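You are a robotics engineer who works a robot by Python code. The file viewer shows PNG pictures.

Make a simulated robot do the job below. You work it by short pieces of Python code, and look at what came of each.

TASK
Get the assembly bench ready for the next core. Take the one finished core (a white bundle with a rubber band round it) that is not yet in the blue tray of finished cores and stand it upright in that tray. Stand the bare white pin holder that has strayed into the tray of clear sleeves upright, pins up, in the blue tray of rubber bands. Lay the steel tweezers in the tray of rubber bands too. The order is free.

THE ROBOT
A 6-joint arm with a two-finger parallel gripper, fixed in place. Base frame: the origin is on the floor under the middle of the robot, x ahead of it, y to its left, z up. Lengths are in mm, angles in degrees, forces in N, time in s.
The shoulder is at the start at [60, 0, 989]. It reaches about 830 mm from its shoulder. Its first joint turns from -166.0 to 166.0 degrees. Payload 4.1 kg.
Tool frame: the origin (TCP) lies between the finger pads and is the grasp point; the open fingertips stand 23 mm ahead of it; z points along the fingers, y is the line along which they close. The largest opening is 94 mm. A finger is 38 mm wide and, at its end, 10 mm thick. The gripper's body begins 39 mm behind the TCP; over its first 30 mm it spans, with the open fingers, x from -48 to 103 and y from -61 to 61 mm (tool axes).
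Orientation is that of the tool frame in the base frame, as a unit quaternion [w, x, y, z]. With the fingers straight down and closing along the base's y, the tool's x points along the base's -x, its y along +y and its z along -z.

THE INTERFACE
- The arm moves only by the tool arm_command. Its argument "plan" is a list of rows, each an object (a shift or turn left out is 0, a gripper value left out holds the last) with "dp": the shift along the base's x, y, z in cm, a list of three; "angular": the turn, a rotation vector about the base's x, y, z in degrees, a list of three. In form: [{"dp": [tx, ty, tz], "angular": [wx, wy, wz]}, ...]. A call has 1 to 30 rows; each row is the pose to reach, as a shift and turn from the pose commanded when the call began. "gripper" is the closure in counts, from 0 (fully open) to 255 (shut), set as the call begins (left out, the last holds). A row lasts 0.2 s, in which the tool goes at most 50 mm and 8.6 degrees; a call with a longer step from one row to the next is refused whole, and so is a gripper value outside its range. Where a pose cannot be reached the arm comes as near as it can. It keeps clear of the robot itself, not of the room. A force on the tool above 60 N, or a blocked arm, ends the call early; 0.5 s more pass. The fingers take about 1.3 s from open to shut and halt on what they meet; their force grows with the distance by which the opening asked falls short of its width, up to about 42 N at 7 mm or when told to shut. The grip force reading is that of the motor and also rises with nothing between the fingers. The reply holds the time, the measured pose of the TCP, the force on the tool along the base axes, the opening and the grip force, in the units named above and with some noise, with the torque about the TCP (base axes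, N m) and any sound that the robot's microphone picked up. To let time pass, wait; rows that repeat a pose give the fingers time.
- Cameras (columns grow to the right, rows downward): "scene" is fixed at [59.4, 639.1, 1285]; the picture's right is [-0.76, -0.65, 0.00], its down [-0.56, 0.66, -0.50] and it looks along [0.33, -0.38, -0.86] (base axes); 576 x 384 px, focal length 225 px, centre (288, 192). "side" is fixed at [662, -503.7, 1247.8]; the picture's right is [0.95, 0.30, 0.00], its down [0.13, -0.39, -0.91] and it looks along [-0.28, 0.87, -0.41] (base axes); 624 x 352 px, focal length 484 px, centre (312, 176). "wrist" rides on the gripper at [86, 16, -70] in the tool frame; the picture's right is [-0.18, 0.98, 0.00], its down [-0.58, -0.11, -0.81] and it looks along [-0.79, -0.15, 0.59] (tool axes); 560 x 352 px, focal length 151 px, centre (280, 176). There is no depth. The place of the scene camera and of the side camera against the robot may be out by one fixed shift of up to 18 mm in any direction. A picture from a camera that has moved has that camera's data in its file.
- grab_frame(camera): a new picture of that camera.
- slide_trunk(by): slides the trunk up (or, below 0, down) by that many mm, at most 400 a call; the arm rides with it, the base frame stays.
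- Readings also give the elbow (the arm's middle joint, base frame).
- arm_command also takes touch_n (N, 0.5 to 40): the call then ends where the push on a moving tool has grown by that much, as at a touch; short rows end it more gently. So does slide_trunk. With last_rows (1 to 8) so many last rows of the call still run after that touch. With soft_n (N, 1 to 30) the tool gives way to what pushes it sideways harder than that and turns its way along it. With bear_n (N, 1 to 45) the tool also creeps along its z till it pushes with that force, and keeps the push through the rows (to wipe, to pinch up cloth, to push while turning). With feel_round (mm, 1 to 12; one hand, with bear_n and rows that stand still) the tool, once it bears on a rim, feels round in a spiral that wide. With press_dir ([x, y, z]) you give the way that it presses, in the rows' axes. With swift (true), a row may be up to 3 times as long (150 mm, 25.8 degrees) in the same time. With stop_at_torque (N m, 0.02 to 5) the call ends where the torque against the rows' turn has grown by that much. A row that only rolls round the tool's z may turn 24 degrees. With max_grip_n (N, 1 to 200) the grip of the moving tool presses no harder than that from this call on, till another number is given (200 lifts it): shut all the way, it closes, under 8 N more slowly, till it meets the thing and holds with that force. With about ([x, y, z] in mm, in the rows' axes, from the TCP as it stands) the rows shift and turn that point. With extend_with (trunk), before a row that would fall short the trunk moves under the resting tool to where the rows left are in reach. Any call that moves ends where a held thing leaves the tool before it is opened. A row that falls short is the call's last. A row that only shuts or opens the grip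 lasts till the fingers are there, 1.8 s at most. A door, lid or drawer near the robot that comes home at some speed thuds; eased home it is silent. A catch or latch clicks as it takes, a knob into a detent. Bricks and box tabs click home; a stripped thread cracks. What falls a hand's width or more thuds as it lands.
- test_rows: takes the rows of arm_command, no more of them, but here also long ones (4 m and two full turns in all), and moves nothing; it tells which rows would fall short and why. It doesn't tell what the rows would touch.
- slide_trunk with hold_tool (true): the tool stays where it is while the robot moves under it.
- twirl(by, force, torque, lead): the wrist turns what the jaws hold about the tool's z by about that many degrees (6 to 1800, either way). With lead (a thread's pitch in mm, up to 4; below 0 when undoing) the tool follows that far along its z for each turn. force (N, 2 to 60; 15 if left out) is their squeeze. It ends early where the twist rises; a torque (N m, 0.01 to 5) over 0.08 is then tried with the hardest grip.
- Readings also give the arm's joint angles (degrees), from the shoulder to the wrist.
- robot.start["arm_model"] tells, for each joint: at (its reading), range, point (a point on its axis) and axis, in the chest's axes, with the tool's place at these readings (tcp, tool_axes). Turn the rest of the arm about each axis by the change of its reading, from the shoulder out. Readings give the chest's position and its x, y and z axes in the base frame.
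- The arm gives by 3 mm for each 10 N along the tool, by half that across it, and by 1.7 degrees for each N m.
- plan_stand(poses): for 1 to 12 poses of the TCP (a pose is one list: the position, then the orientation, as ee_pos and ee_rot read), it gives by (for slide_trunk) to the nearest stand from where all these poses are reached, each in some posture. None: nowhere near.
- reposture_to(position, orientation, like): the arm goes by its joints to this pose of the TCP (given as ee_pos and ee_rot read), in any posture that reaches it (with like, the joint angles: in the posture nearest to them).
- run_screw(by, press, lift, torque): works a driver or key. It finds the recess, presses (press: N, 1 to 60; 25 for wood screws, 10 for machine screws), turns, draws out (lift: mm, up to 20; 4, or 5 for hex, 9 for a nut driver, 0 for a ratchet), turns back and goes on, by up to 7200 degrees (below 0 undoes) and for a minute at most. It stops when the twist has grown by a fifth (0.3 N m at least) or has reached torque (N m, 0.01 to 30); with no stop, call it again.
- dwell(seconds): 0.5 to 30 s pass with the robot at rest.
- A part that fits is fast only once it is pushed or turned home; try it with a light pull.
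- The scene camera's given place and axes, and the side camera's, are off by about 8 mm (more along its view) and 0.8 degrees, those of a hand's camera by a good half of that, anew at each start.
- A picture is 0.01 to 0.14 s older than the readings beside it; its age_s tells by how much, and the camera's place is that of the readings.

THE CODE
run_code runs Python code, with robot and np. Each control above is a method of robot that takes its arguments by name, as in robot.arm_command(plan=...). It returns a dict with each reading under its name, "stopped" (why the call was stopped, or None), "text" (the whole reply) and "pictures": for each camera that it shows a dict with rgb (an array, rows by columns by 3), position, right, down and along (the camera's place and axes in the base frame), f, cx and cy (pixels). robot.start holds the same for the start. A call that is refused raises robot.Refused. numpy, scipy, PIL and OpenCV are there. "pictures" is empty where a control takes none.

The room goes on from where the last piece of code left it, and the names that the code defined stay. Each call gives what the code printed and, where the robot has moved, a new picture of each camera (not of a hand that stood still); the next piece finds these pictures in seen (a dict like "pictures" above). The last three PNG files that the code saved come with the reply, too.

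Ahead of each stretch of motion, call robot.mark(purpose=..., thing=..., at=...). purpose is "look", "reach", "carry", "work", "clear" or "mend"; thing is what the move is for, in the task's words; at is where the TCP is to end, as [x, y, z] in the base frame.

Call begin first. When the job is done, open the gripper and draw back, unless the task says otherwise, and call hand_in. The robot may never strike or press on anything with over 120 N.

Request:
begin()

```text
The code runs in /workdir/runs/start0.
time: 0.0
ee_pos: [117.7, 316.9, 1033.0]
ee_rot: [0.0, 0.0, 1.0, 0.0]
force: [-0.4, -0.1, 0.9]
wrist_torque: [-0.02, 0.0, -0.04]
finger_gap: 93.9
grip_force: 0.0
joint angles: [-79.7, -7.3, 0.0, 119.5, 0.0, 67.8, 79.7]
elbow: [58.0, -4.2, 1301.9]
trunk travel left (down, up): [-419.0, 171.0]
chest position: [0.4, 0.6, 988.5]
chest axes: [[1.0, 0.0, 0.0], [0.0, 1.0, -0.0001], [0.0, 0.0001, 1.0]]
at 0 s; pictures: scene, wrist, side
```

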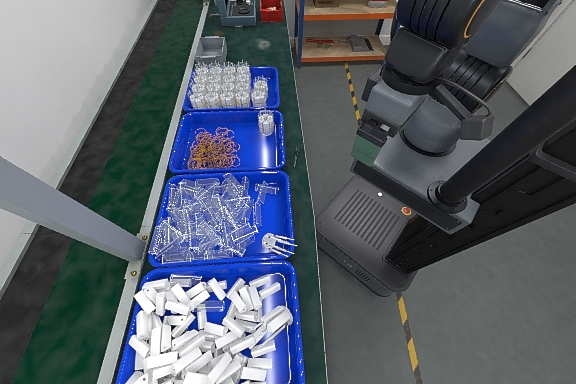

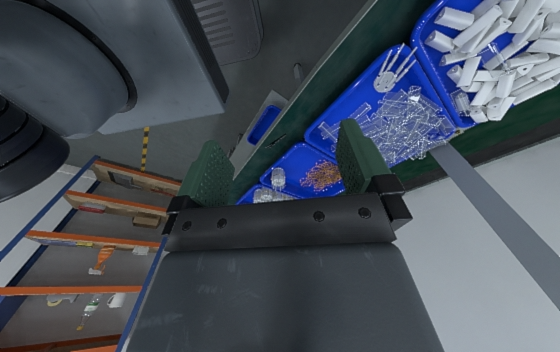

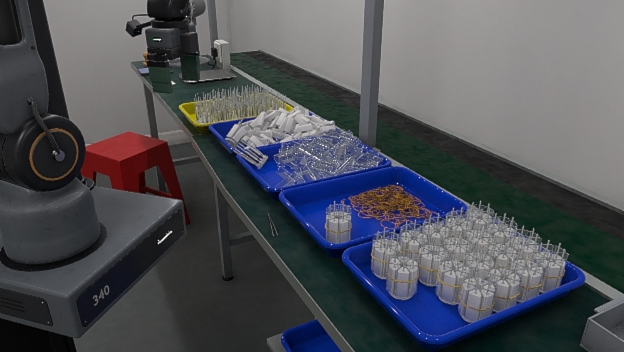

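```python
from PIL import Image
import cv2
print(robot.start.keys())
for k,v in robot.start.items():
    if k not in ('pictures',): print(k, v)
P=robot.start['pictures']
for c,p in P.items():
    print(c,{k:v for k,v in p.items() if k!='rgb'})
def up(p,name,box=None,s=3):
    im=Image.fromarray(p['rgb'])
    if box: im=im.crop(box)
    im=im.resize((im.width*s,im.height*s),Image.LANCZOS)
    im.save(name)
up(P['scene'],'a.png');up(P['side'],'b.png');up(P['wrist'],'c.png')
```

```text
dict_keys(['stopped', 'text', 'time', 'ee_pos', 'ee_rot', 'force', 'wrist_torque', 'finger_gap', 'grip_force', 'joint angles', 'elbow', 'trunk travel left (down, up)', 'chest position', 'chest axes', 'pictures', 'arm_model'])
stopped None
text time: 0.0
ee_pos: [117.7, 316.9, 1033.0]
ee_rot: [0.0, 0.0, 1.0, 0.0]
force: [-0.4, -0.1, 0.9]
wrist_torque: [-0.02, 0.0, -0.04]
finger_gap: 93.9
grip_force: 0.0
joint angles: [-79.7, -7.3, 0.0, 119.5, 0.0, 67.8, 79.7]
elbow: [58.0, -4.2, 1301.9]
trunk travel left (down, up): [-419.0, 171.0]
chest position: [0.4, 0.6, 988.5]
chest axes: [[1.0, 0.0, 0.0], [0.0, 1.0, -0.0001], [0.0, 0.0001, 1.0]]
time 0.0
ee_pos [117.7, 316.9, 1033.0]
ee_rot [0.0, 0.0, 1.0, 0.0]
force [-0.4, -0.1, 0.9]
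wrist_torque [-0.02, 0.0, -0.04]
finger_gap 93.9
grip_force 0.0
joint angles [-79.7, -7.3, 0.0, 119.5, 0.0, 67.8, 79.7]
elbow [58.0, -4.2, 1301.9]
trunk travel left (down, up) [-419.0, 171.0]
chest position [0.4, 0.6, 988.5]
chest axes [[1.0, 0.0, 0.0], [0.0, 1.0, -0.0001], [0.0, 0.0001, 1.0]]
arm_model {'at': [-79.74, -7.29, 0.0, 119.46, 0.0, 67.83, 79.74], 'range': [[-164.0, 164.0], [-84.0, 118.0], [0.0, 0.0], [2.0, 147.0], [-164.0, 164.0], [-115.0, 115.0], [-172.0, 172.0]], 'point': [[60.0, -0.1, -160.8], [60.0, -0.1, 0.1], [57.9, -11.8, 93.0], [59.4, -3.7, 314.3], [79.6, 107.9, 307.2], [117.4, 316.7, 220.8], [117.4, 316.7, 150.8]], 'axis': [[0.0, 0.0001, -1.0], [-0.984, 0.1781, 0.0001], [0.0, 0.0, 0.0], [-0.984, 0.1781, 0.0001], [0.1649, 0.9113, -0.3773], [-0.984, 0.1781, 0.0001], [0.0, 0.0001, -1.0]], 'slides': [False, False, False, False, False, False, False], 'tcp': [117.4, 316.7, 43.8], 'tool_axes': [[-1.0, 0.0, 0.0], [0.0, 1.0, 0.0001], [0.0, 0.0001, -1.0]]}
scene {'position': array([  59.4,  639.1, 1285. ]), 'right': array([-0.7586, -0.6515,  0.    ]), 'down': array([-0.5625,  0.655 , -0.5046]), 'along': array([ 0.3287, -0.3828, -0.8634]), 'f': 224.6, 'cx': 288.0, 'cy': 192.0, 'age_s': 0.037}
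wrist {'position': array([  31.2,  332.5, 1102.1]), 'right': array([ 1.846e-01,  9.828e-01, -3.000e-04]), 'down': array([ 0.5818, -0.109 ,  0.8059]), 'along': array([ 0.7921, -0.1489, -0.592 ]), 'f': 150.6, 'cx': 280.0, 'cy': 176.0, 'age_s': 0.042}
side {'position': array([ 662. , -503.7, 1247.8]), 'right': array([0.9526, 0.3041, 0.    ]), 'down': array([ 0.1258, -0.394 , -0.9105]), 'along': array([-0.2769,  0.8673, -0.4136]), 'f': 483.6, 'cx': 312.0, 'cy': 176.0, 'age_s': 0.018}
at 0 s; pictures: a.png, b.png, c.png
```

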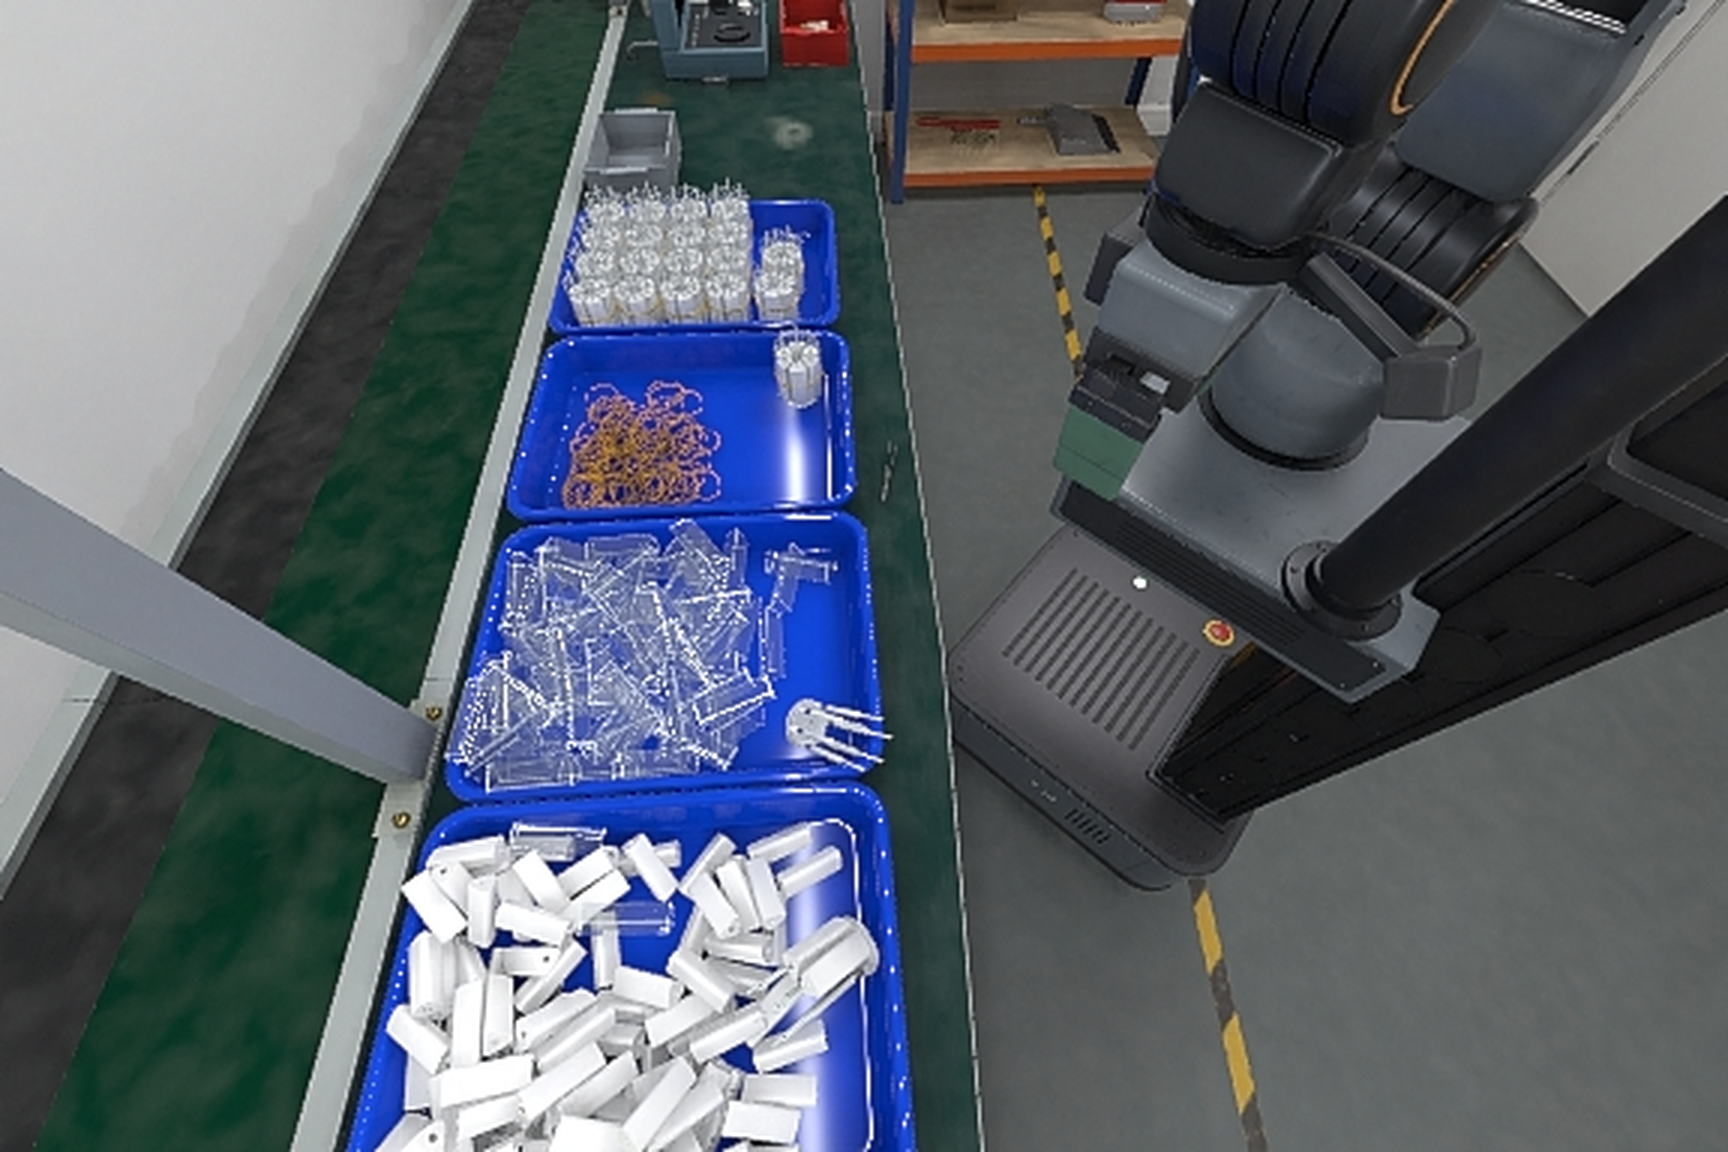

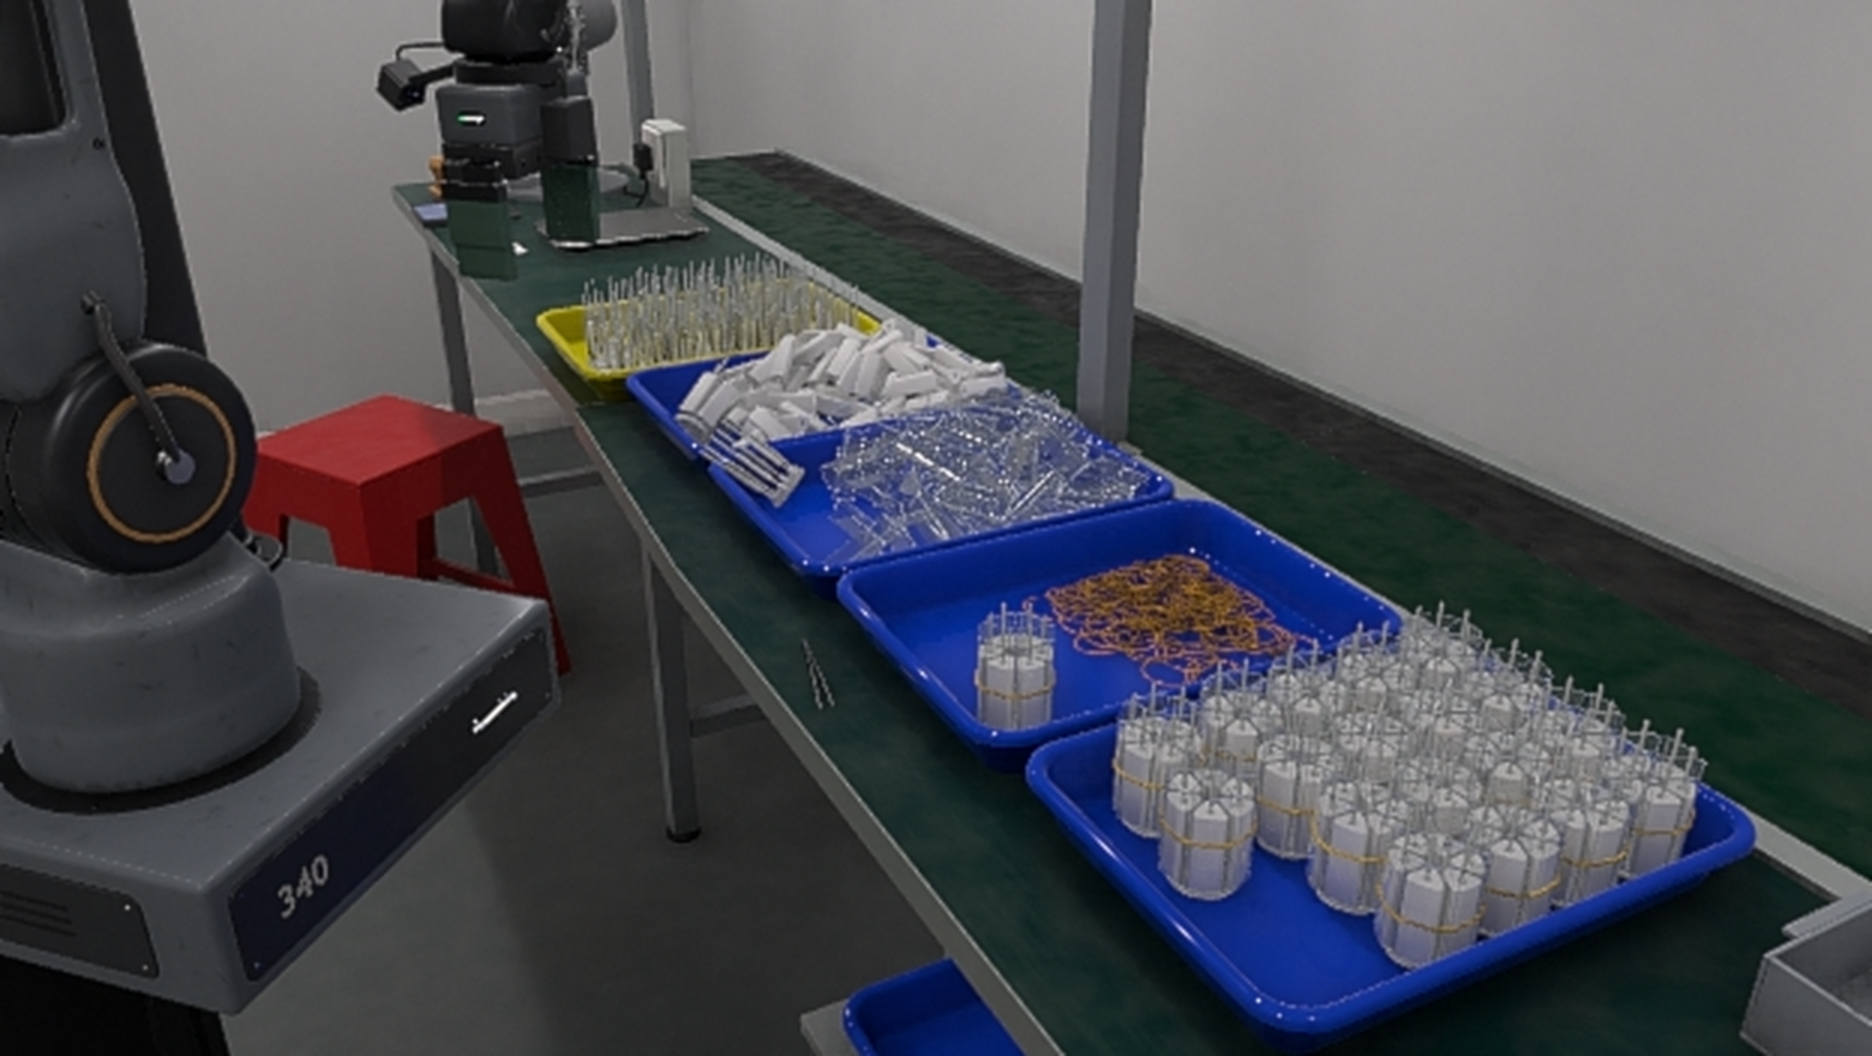

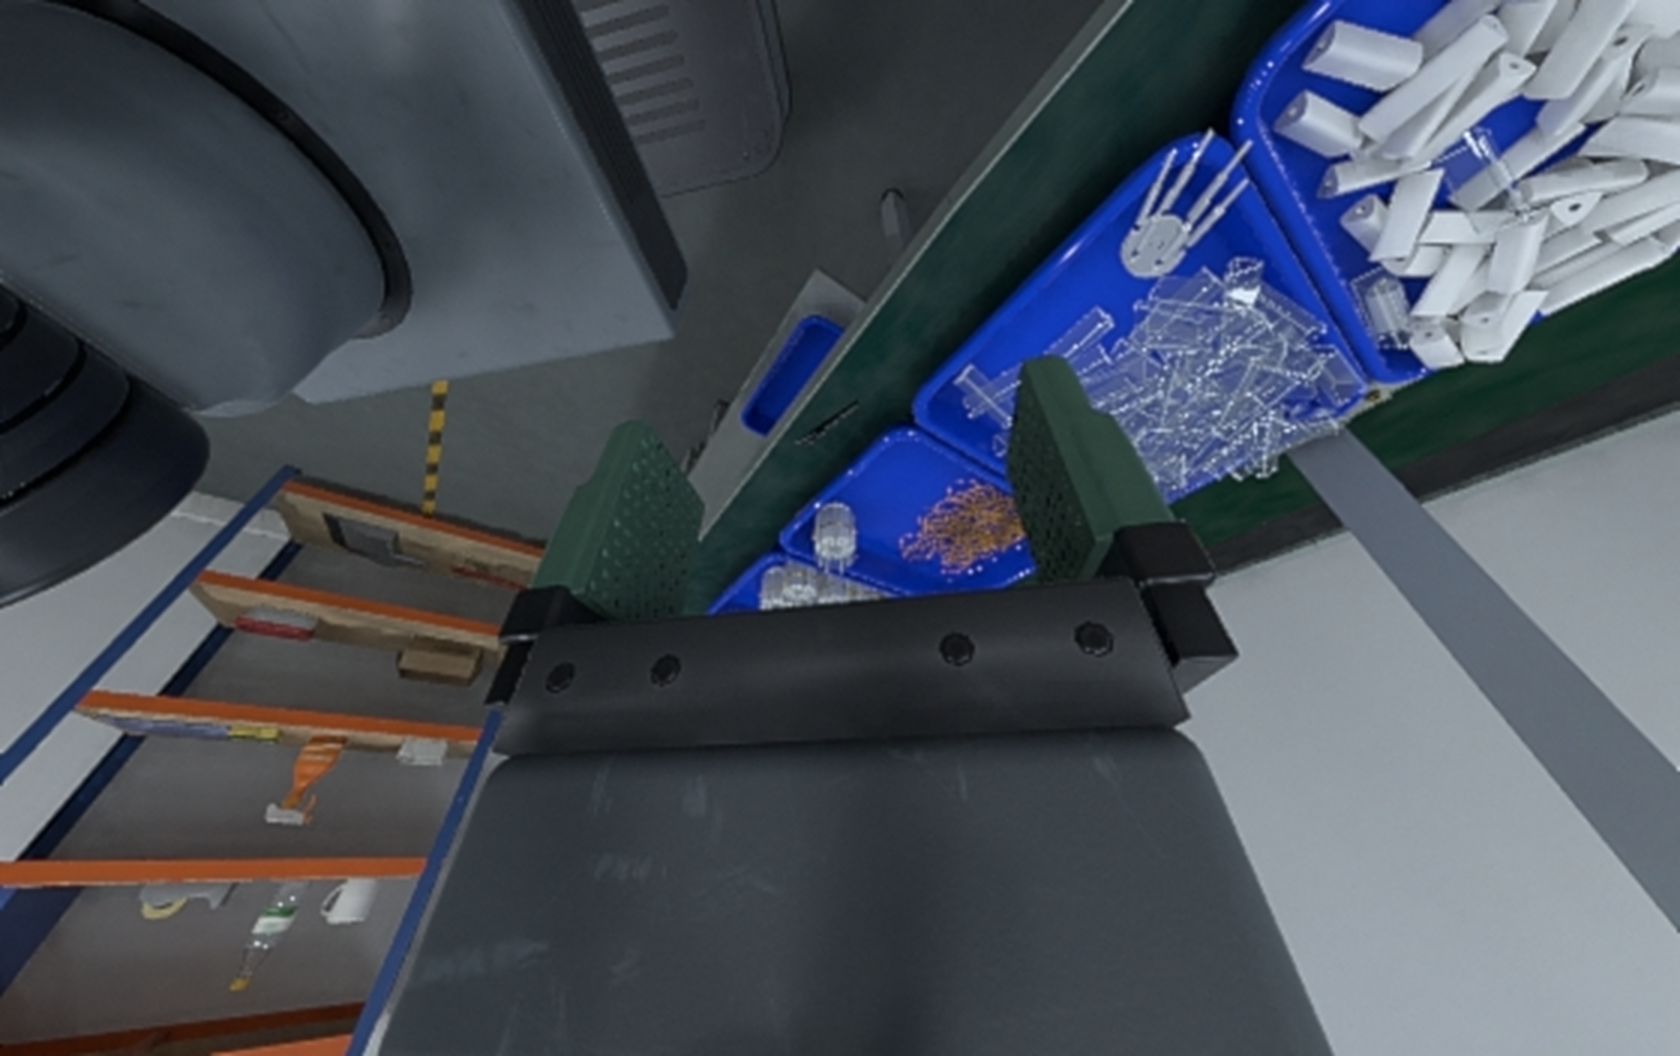

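```python
def grab(c,n=6):
    acc=[];
    for i in range(n):
        r=robot.grab_frame(camera=c); p=r['pictures'][c]; acc.append(p['rgb'].astype(float))
    q=dict(p); q['rgb']=np.clip(np.mean(acc,0),0,255).astype(np.uint8); return q
S0=grab('scene');D0=grab('side');W0=grab('wrist')
from PIL import ImageDraw
def crop(p,name,box,s=10,grid=10,gain=1.0,pts=None):
    im=Image.fromarray(np.clip(p['rgb'].astype(float)*gain,0,255).astype(np.uint8)).crop(box)
    im=im.resize((im.width*s,im.height*s),Image.BICUBIC)
    d=ImageDraw.Draw(im)
    x0,y0,x1,y1=box
    if grid:
        for x in range((x0//grid+1)*grid,x1,grid):
            d.line([((x-x0)*s,0),((x-x0)*s,8)],fill=(255,255,0)); d.text(((x-x0)*s+2,8),str(x),fill=(255,255,0))
        for y in range((y0//grid+1)*grid,y1,grid):
            d.line([(0,(y-y0)*s),(8,(y-y0)*s)],fill=(255,255,0)); d.text((10,(y-y0)*s-4),str(y),fill=(255,255,0))
    if pts is not None:
        for (u,v) in pts:
            X=(u-x0)*s;Y=(v-y0)*s
            d.ellipse([X-2,Y-2,X+2,Y+2],fill=(255,0,0))
    im.save(name)
crop(S0,'a.png',(245,215,315,275),14)
crop(D0,'b.png',(215,125,295,185),14)
crop(W0,'c.png',(355,30,435,105),12)
print(robot.grab_frame(camera='side')['text'])
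```

```text
taken
at 0 s; pictures: a.png, b.png, c.png
```

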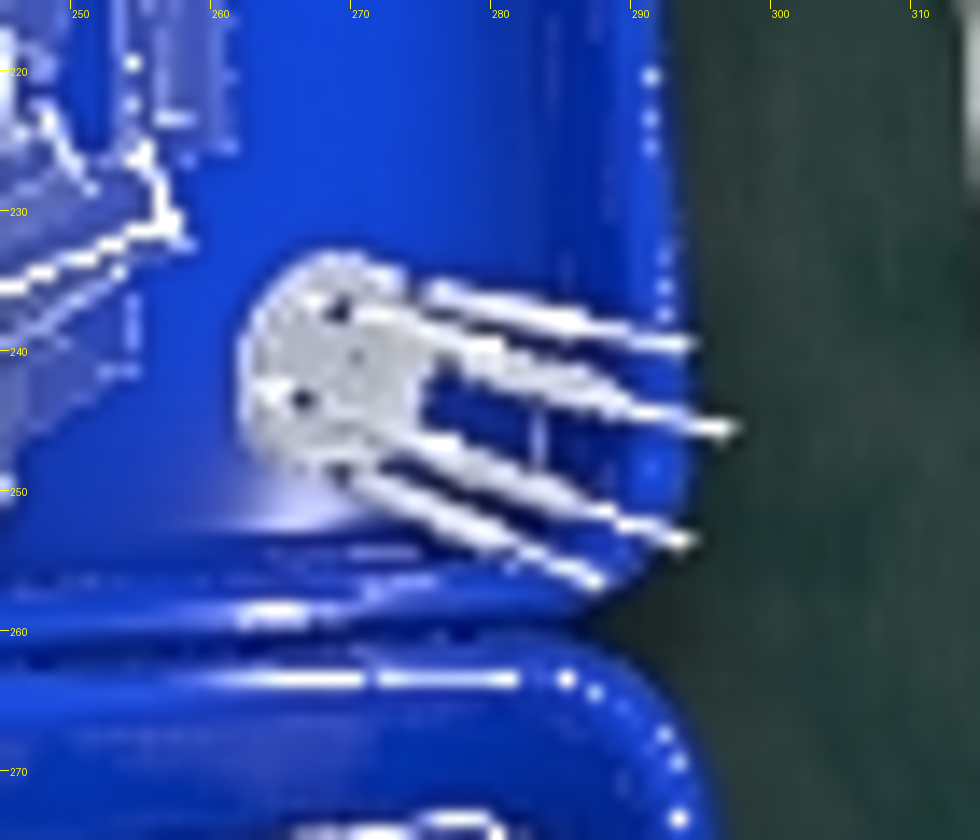

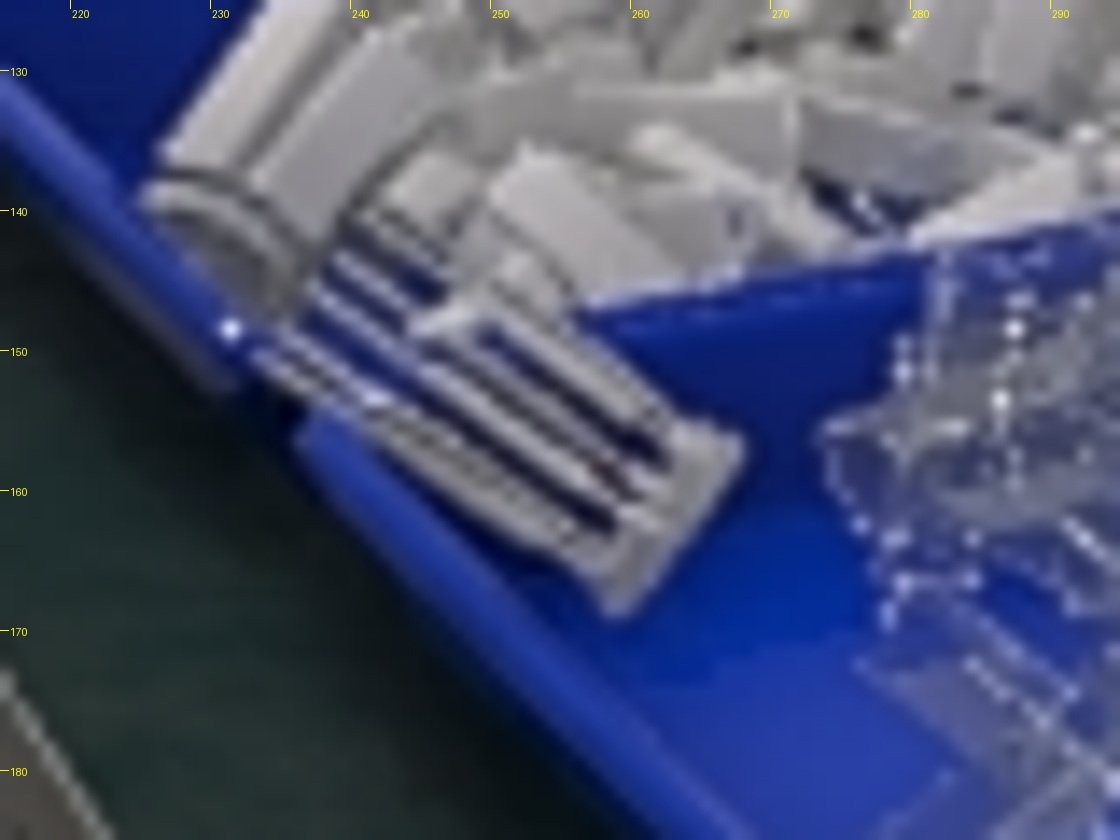

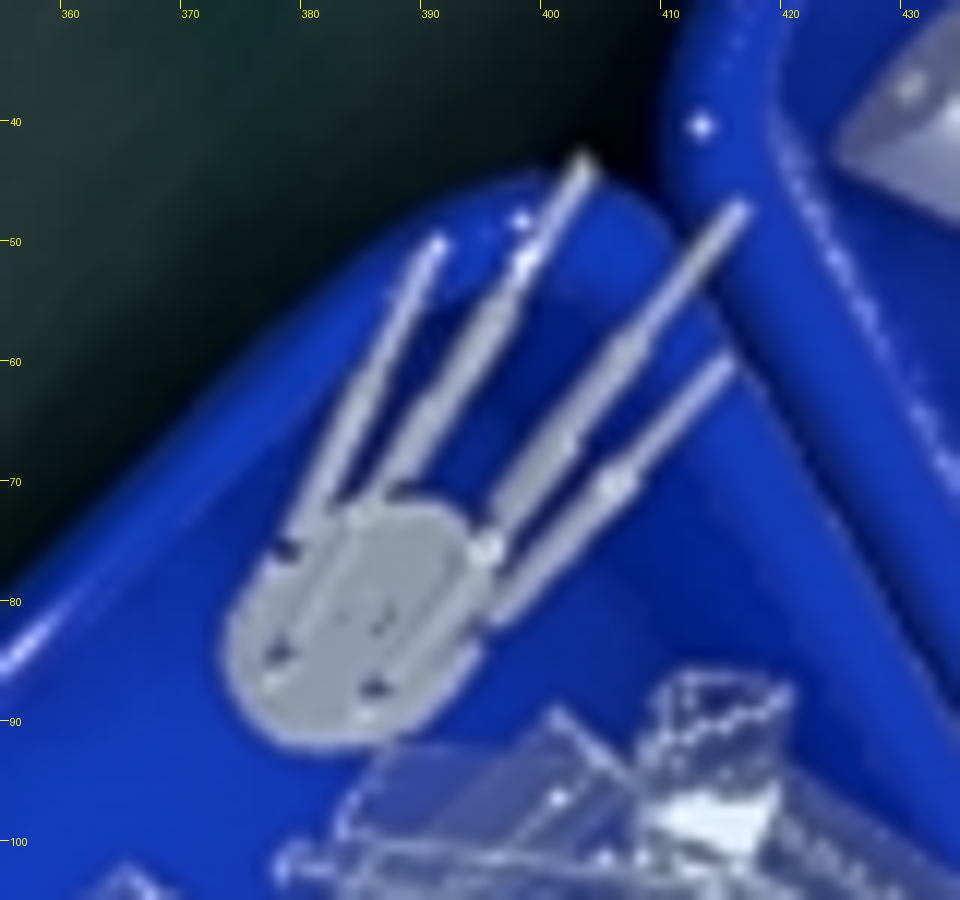

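```python
def ray(p,u,v):
    d=p['along']+p['right']*(u-p['cx'])/p['f']+p['down']*(v-p['cy'])/p['f']
    return np.array(p['position'],float), d/np.linalg.norm(d)
def proj(p,X):
    X=np.atleast_2d(X)-p['position']; z=X@p['along']
    return np.c_[p['cx']+p['f']*(X@p['right'])/z, p['cy']+p['f']*(X@p['down'])/z]
def tri(obs):
    A=np.zeros((3,3));b=np.zeros(3)
    for p,u,v in obs:
        o,d=ray(p,u,v);M=np.eye(3)-np.outer(d,d);A+=M;b+=M@o
    X=np.linalg.solve(A,b)
    return X,[np.round(proj(p,X)[0]-[u,v],1) for p,u,v in obs]
def onz(p,u,v,z):
    o,d=ray(p,u,v); return o+d*(z-o[2])/d[2]
np.set_printoptions(precision=2,suppress=True)
print('disc',tri([(S0,269.5,240.7),(D0,262.3,161.5),(W0,385.5,82)]))
crop(S0,'a.png',(245,95,315,180),11)
crop(D0,'b.png',(255,190,365,260),12)
crop(W0,'c.png',(245,120,320,205),11,gain=1.3)
```

```text
disc (array([201.8 , 530.75, 769.1 ]), [array([ 2.7, -2.7]), array([0.7, 2.8]), array([ 7.1, -0.9])])
at 0 s; pictures: a.png, b.png, c.png
```

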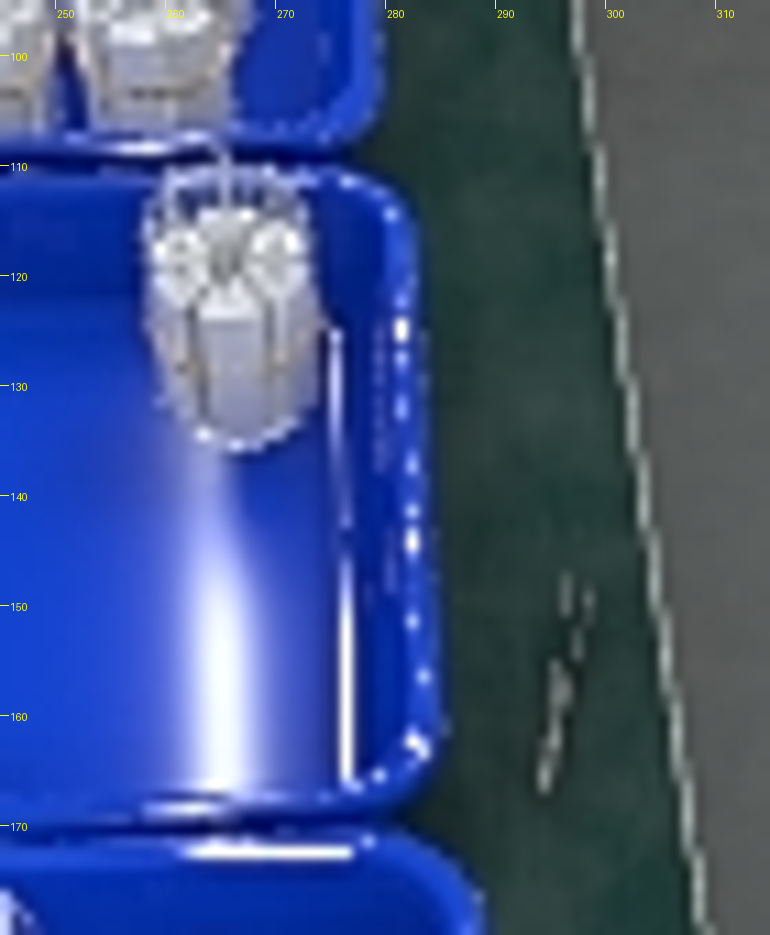

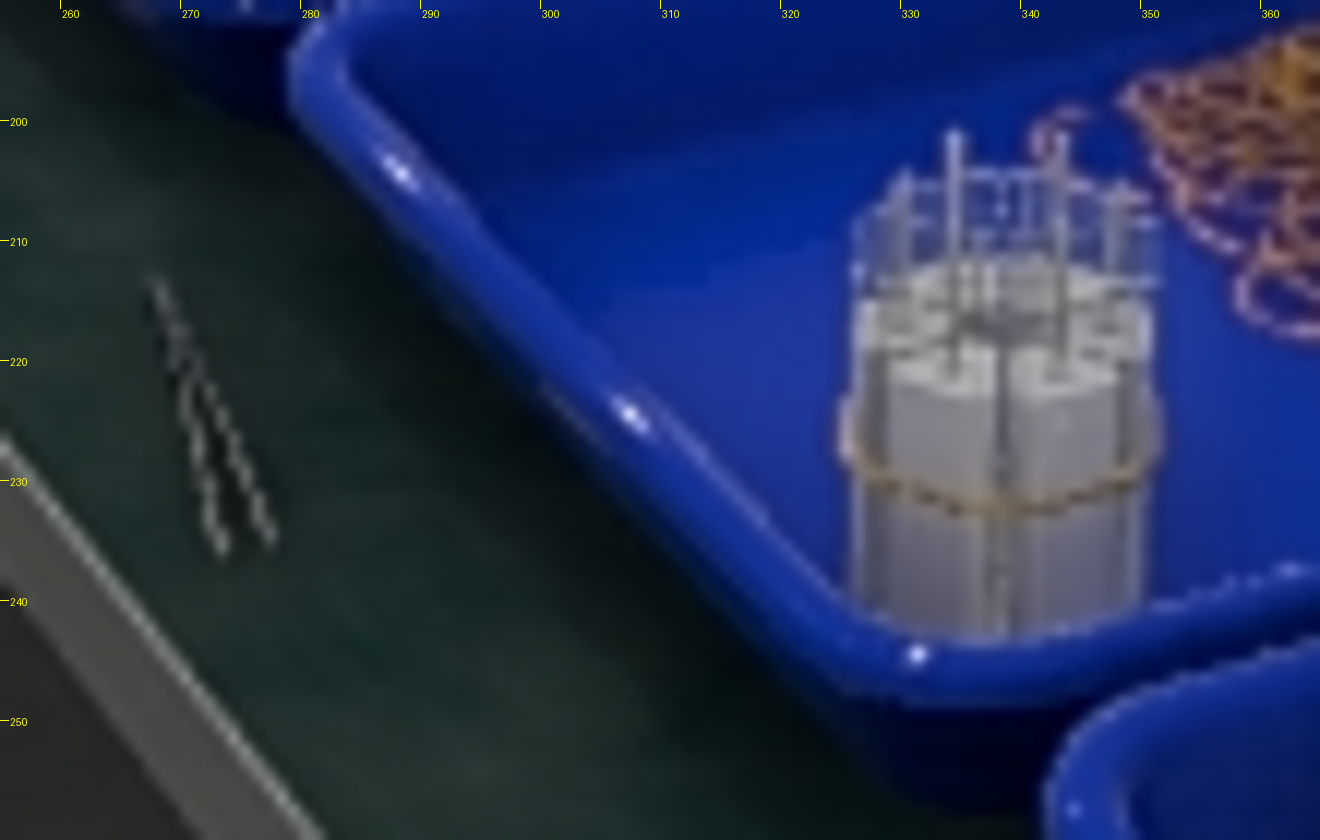

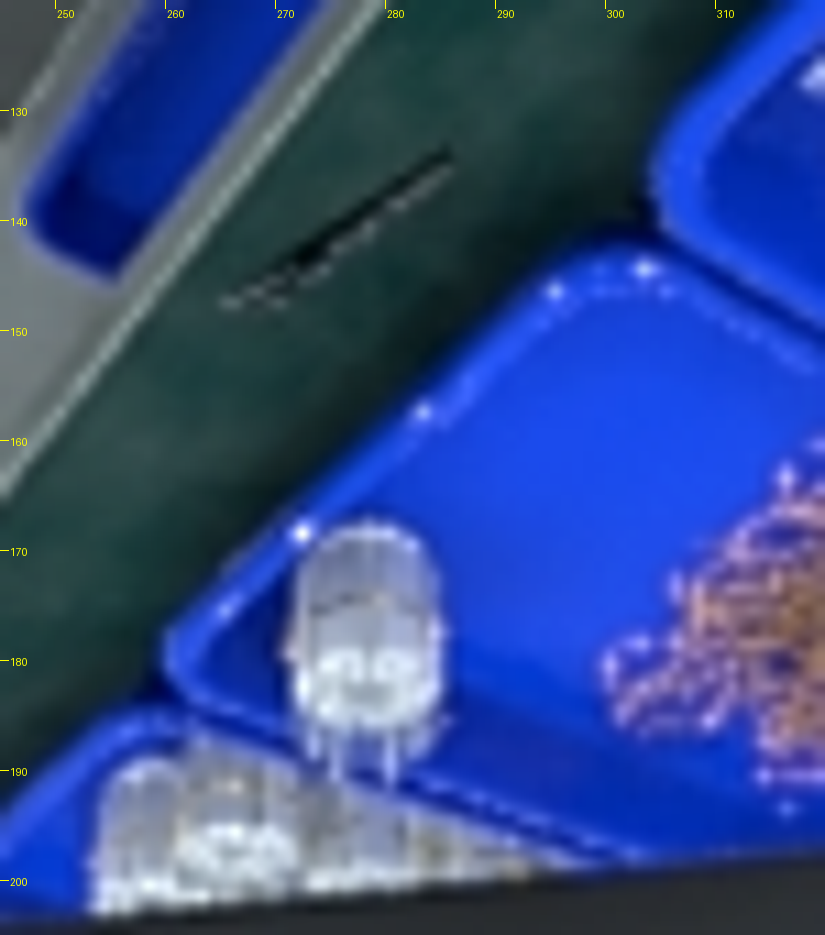

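```python
from scipy.spatial.transform import Rotation as Rot
def Rq(q): return Rot.from_quat([q[1],q[2],q[3],q[0]]).as_matrix()
def qR(R):
    q=Rot.from_matrix(R).as_quat(); return [q[3],q[0],q[1],q[2]]
p0=np.array(robot.start['ee_pos']);R0=Rq(robot.start['ee_rot'])
def fpts(g): 
    return np.array([[x,s*(g/2+t),23] for x in(-19,19) for s in(-1,1) for t in (0,10)])
F=fpts(93.9)@R0.T+p0
crop(S0,'a.png',(340,100,410,180),12,gain=1.5,pts=proj(S0,F))
crop(D0,'b.png',(130,30,220,105),12,gain=2,pts=proj(D0,F))
crop(W0,'c.png',(160,100,420,260),6,gain=1.5,pts=proj(W0,F),grid=20)
print(np.c_[F,proj(S0,F),proj(D0,F),proj(W0,F)])
for n,o in dict(tj=[(294.3,167),(268,213.3),(286,134.5)],t1=[(296.4,147),(277.6,235.3),(270.5,147.7)],t2=[(298.5,149),(273.6,236),(265.3,147.5)],core=[(265.5,118.5),(338.5,217),(278.3,183)]).items():
    print(n,tri([(S0,*o[0]),(D0,*o[1]),(W0,*o[2])]), tri([(S0,*o[0]),(D0,*o[1])]))
```

```text
[[ 136.7   269.95 1010.    389.07  110.58  171.84   94.39  237.12  169.84]
 [ 136.7   259.95 1010.    391.7   107.74  168.87   95.71  227.61  171.01]
 [ 136.7   363.85 1010.    361.62  140.15  197.16   83.1   336.79  157.65]
 [ 136.7   373.85 1010.    358.37  143.64  199.61   82.    348.65  156.19]
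 [  98.7   269.95 1010.    408.82  120.24  154.51   92.82  217.11  139.88]
 [  98.7   259.95 1010.    411.35  117.22  151.42   94.11  205.44  141.71]
 [  98.7   363.85 1010.    382.4   151.82  180.97   81.77  343.11  120.07]
 [  98.7   373.85 1010.    379.27  155.57  183.54   80.7   358.57  117.64]]
tj (array([304.71, 312.27, 753.33]), [array([ 2.8, -3.3]), array([-0.1,  2.8]), array([ 4.9, -0.8])]) (array([301.49, 325.77, 752.71]), [array([0.7, 0.2]), array([ 0.9, -0.2])])
t1 (array([350.92, 250.17, 747.7 ]), [array([ 1.8, -1.8]), array([0.1, 1.6]), array([ 2.6, -0.4])]) (array([349.32, 258.26, 746.69]), [array([0.6, 0.2]), array([ 0.9, -0.2])])
t2 (array([344.54, 242.38, 747.  ]), [array([ 2.8, -4.1]), array([-0.4,  2.7]), array([ 4.9, -1.5])]) (array([340.78, 258.09, 743.56]), [array([0.6, 0.2]), array([ 0.9, -0.2])])
core (array([470.12, 256.77, 802.95]), [array([ 2.4, -3.2]), array([-0.4,  2.8]), array([ 3.6, -0.7])]) (array([467.28, 270.51, 801.13]), [array([0., 0.]), array([ 0., -0.])])
at 0 s; pictures: a.png, b.png, c.png
```

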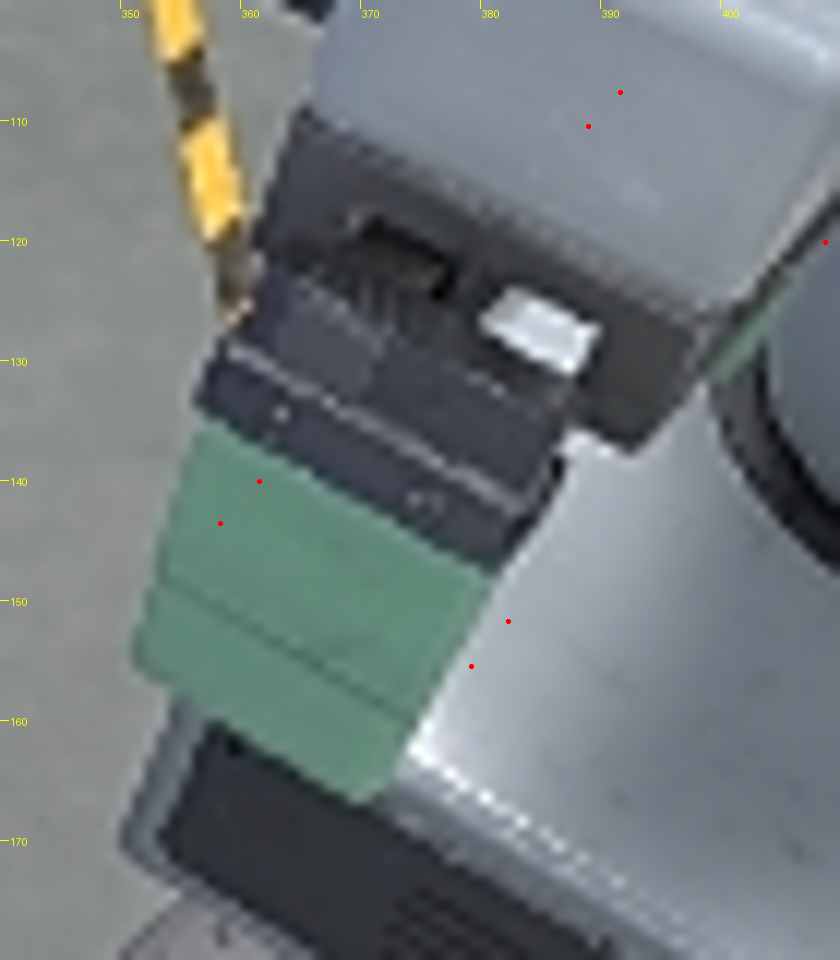

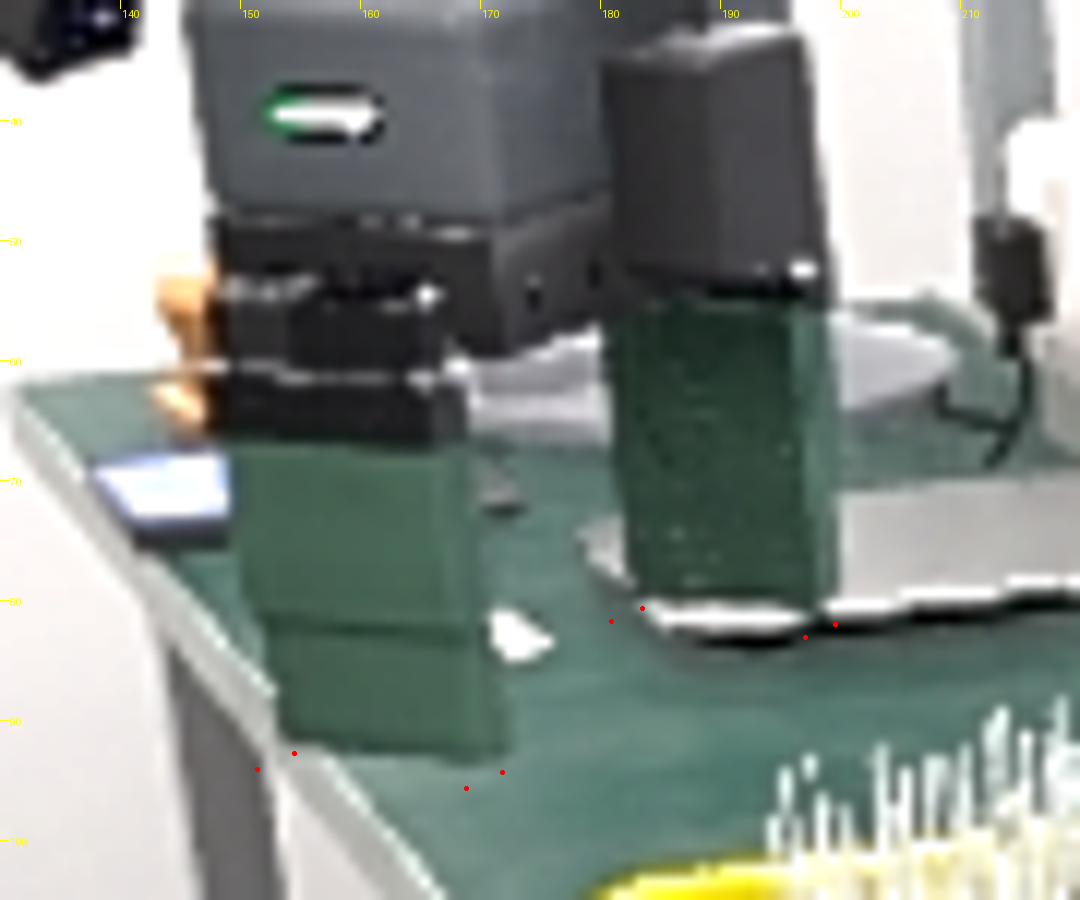

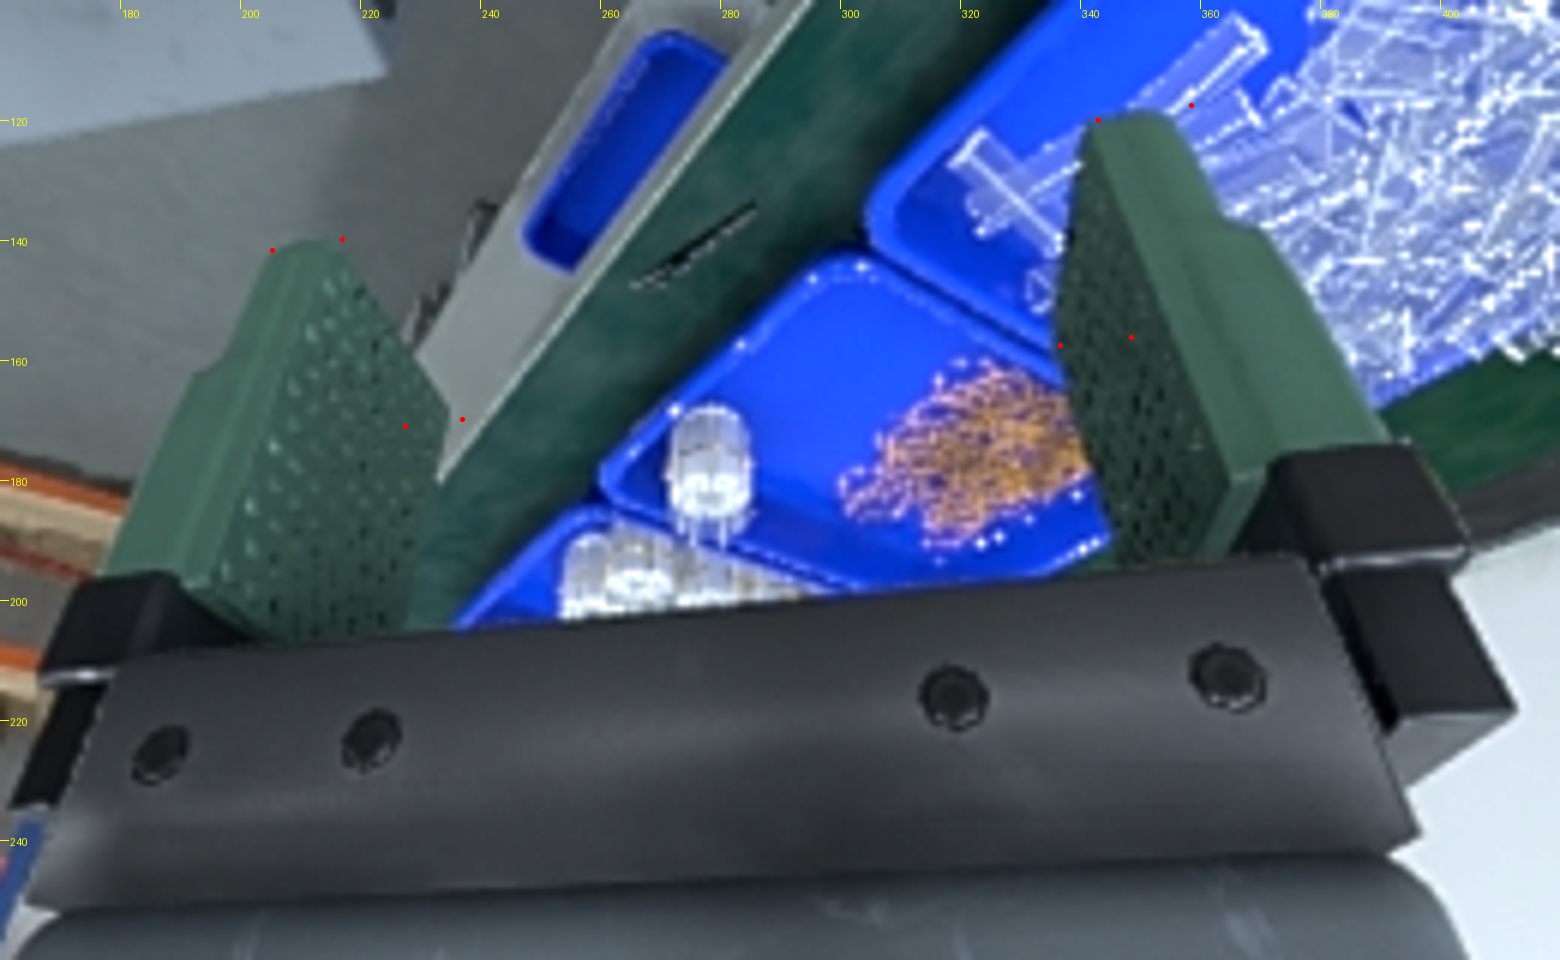

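```python
from scipy.optimize import least_squares
S0['cam']='scene';D0['cam']='side';W0['cam']='wrist'
CORR={c:np.zeros(6) for c in('scene','side','wrist')}
def fix(p,corr=None):
    c=(corr or CORR)[p['cam']]
    M=np.c_[p['right'],p['down'],p['along']]
    U,_,Vt=np.linalg.svd(M);M=U@Vt
    q=dict(p); q['position']=p['position']+M@c[:3]
    M2=M@Rot.from_rotvec(np.radians(c[3:])).as_matrix()
    q['right'],q['down'],q['along']=M2.T
    return q
xa,xb=136.0,99.4
KN=[(S0,(xa,373.85,1010),(351,155.5),1),(S0,(xb,373.85,1010),(370.5,167.5),1),
(D0,(xa,259.95,1010),(169.7,93.5),.8),(D0,(xb,259.95,1010),(153,92),.8),(D0,(xa,269.95,1010),(172.7,92.3),.8),(D0,(xa,363.85,1010),(197.7,80.9),.8),(D0,(xa,373.85,1010),(200.2,79.8),.8),(D0,(xb,363.85,1010),(182.5,79.7),.8),
(W0,(xa,269.95,1010),(235,168.5),1),(W0,(xb,269.95,1010),(215.3,139.5),1),(W0,(xb,363.85,1010),(341.5,119.5),1),(W0,(xa,363.85,1010),(335.8,156),1),(W0,(xb,373.85,1010),(356,117.5),1.5),(W0,(xb,259.95,1010),(204.5,141.5),1.5)]
TP=dict(tj=[(S0,294.3,167),(D0,268,213.3),(W0,286,135)],t1=[(S0,296.4,147),(D0,277.6,235.3),(W0,269,147.9)],t2=[(S0,298.5,148.5),(D0,273.6,236),(W0,265.3,147.5)],core=[(S0,265.5,118.5),(D0,338.5,217),(W0,278.3,183)],
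 disc=[(S0,269.5,240.7),(D0,262.3,161.5),(W0,385.5,82)],
 pa=[(S0,294.4,239.5),(W0,391.8,49.8)],pb=[(S0,297.5,245.7),(W0,404,43)],pc=[(S0,294.4,253.8),(W0,417,46.8)],pd=[(S0,288,256.7),(W0,416,59.8)])
def BA():
    names=list(TP); X0=[tri(TP[n])[0] for n in names]
    cams=['scene','side','wrist']
    sig=dict(scene=[12,12,14,.6,.6,.6],side=[12,12,14,.6,.6,.6],wrist=[3,3,4,.4,.4,.4])
    def res(x):
        corr={c:x[6*i:6*i+6] for i,c in enumerate(cams)}; r=[]
        cache={}
        def fx(p):
            if id(p) not in cache: cache[id(p)]=fix(p,corr)
            return cache[id(p)]
        for c in cams: r+=list(corr[c]/sig[c])
        for p,X,uv,s in KN: r+=list((proj(fx(p),np.array(X))[0]-uv)/s)
        for i,n in enumerate(names):
            for p,u,v in TP[n]: r+=list((proj(fx(p),x[18+3*i:21+3*i])[0]-[u,v])/0.6)
        return np.array(r)
    s=least_squares(res,np.r_[np.zeros(18),np.ravel(X0)],loss='soft_l1')
    for i,c in enumerate(cams): CORR[c]=s.x[6*i:6*i+6]; print(c,CORR[c])
    out={}
    for i,n in enumerate(names):
        out[n]=s.x[18+3*i:21+3*i]; print(n,out[n],[tuple(np.round(proj(fix(p),out[n])[0]-[u,v],1).tolist()) for p,u,v in TP[n]])
    print([tuple(np.round(proj(fix(p),np.array(X))[0]-uv,1).tolist()) for p,X,uv,s in KN])
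    return out
PT=BA()
def ortho(p,z,name,xr,yr,s=2,gain=1,grid=50):
    xs=np.arange(xr[0],xr[1],1/s);ys=np.arange(yr[1],yr[0],-1/s)
    X,Y=np.meshgrid(xs,ys);uv=proj(fix(p),np.c_[X.ravel(),Y.ravel(),np.full(X.size,z)])-0.5
    im=cv2.remap(p['rgb'],uv[:,0].reshape(X.shape).astype('f4'),uv[:,1].reshape(X.shape).astype('f4'),cv2.INTER_CUBIC)
    im=Image.fromarray(np.clip(im*float(gain),0,255).astype('u1'));d=ImageDraw.Draw(im)
    for x in range(int(np.ceil(xr[0]/grid))*grid,xr[1],grid):
        d.text(((x-xr[0])*s+2,2),str(x),fill=(255,255,0))
        for y in range(int(np.ceil(yr[0]/grid))*grid,yr[1],grid):
            a=(x-xr[0])*s;b=(yr[1]-y)*s;d.line([(a-3,b),(a+3,b)],fill=(255,0,0));d.line([(a,b-3),(a,b+3)],fill=(255,0,0))
            d.text((2,b-5),str(y),fill=(255,255,0))
    im.save(name)
ortho(S0,750,'a.png',(50,850),(-100,800),1.5);ortho(D0,750,'b.png',(250,850),(-100,550),2)
```

```text
scene [  9.18 -17.07  -2.64   0.11   0.46  -0.34]
side [-0.12  1.32 -4.16 -0.31 -0.13  0.35]
wrist [ 0.75  0.27  0.39 -0.24  0.24  0.19]
tj [305.94 301.58 758.01] [(-0.0, -0.3), (-0.0, 0.1), (0.2, -0.2)]
t1 [352.27 237.17 751.49] [(-0.4, 0.9), (-0.0, -0.1), (-0.8, 0.4)]
t2 [346.26 231.43 751.85] [(0.2, -0.8), (-0.0, 0.1), (0.6, -0.3)]
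core [471.12 246.53 806.76] [(0.1, 0.0), (0.0, -0.0), (-0.0, -0.0)]
disc [201.97 518.35 773.59] [(0.2, 0.1), (-0.0, 0.1), (0.1, 0.2)]
pa [141.17 498.15 795.33] [(0.6, 8.8), (-0.0, 0.5)]
pb [129.25 502.88 813.54] [(0.6, 5.4), (-0.0, 0.5)]
pc [131.69 514.82 827.02] [(-0.5, -1.0), (0.0, -0.4)]
pd [146.43 518.5  831.45] [(-0.5, -7.7), (0.0, -0.5)]
[(-0.2, 0.1), (-0.1, -0.1), (0.1, 0.0), (0.1, 0.1), (0.0, -0.1), (0.1, -0.1), (0.1, -0.1), (-0.2, -0.1), (0.2, 0.1), (0.2, 0.1), (-0.2, 0.0), (-0.4, -0.1), (0.7, -0.4), (-0.7, -0.1)]
at 0 s; pictures: a.png, b.png
```

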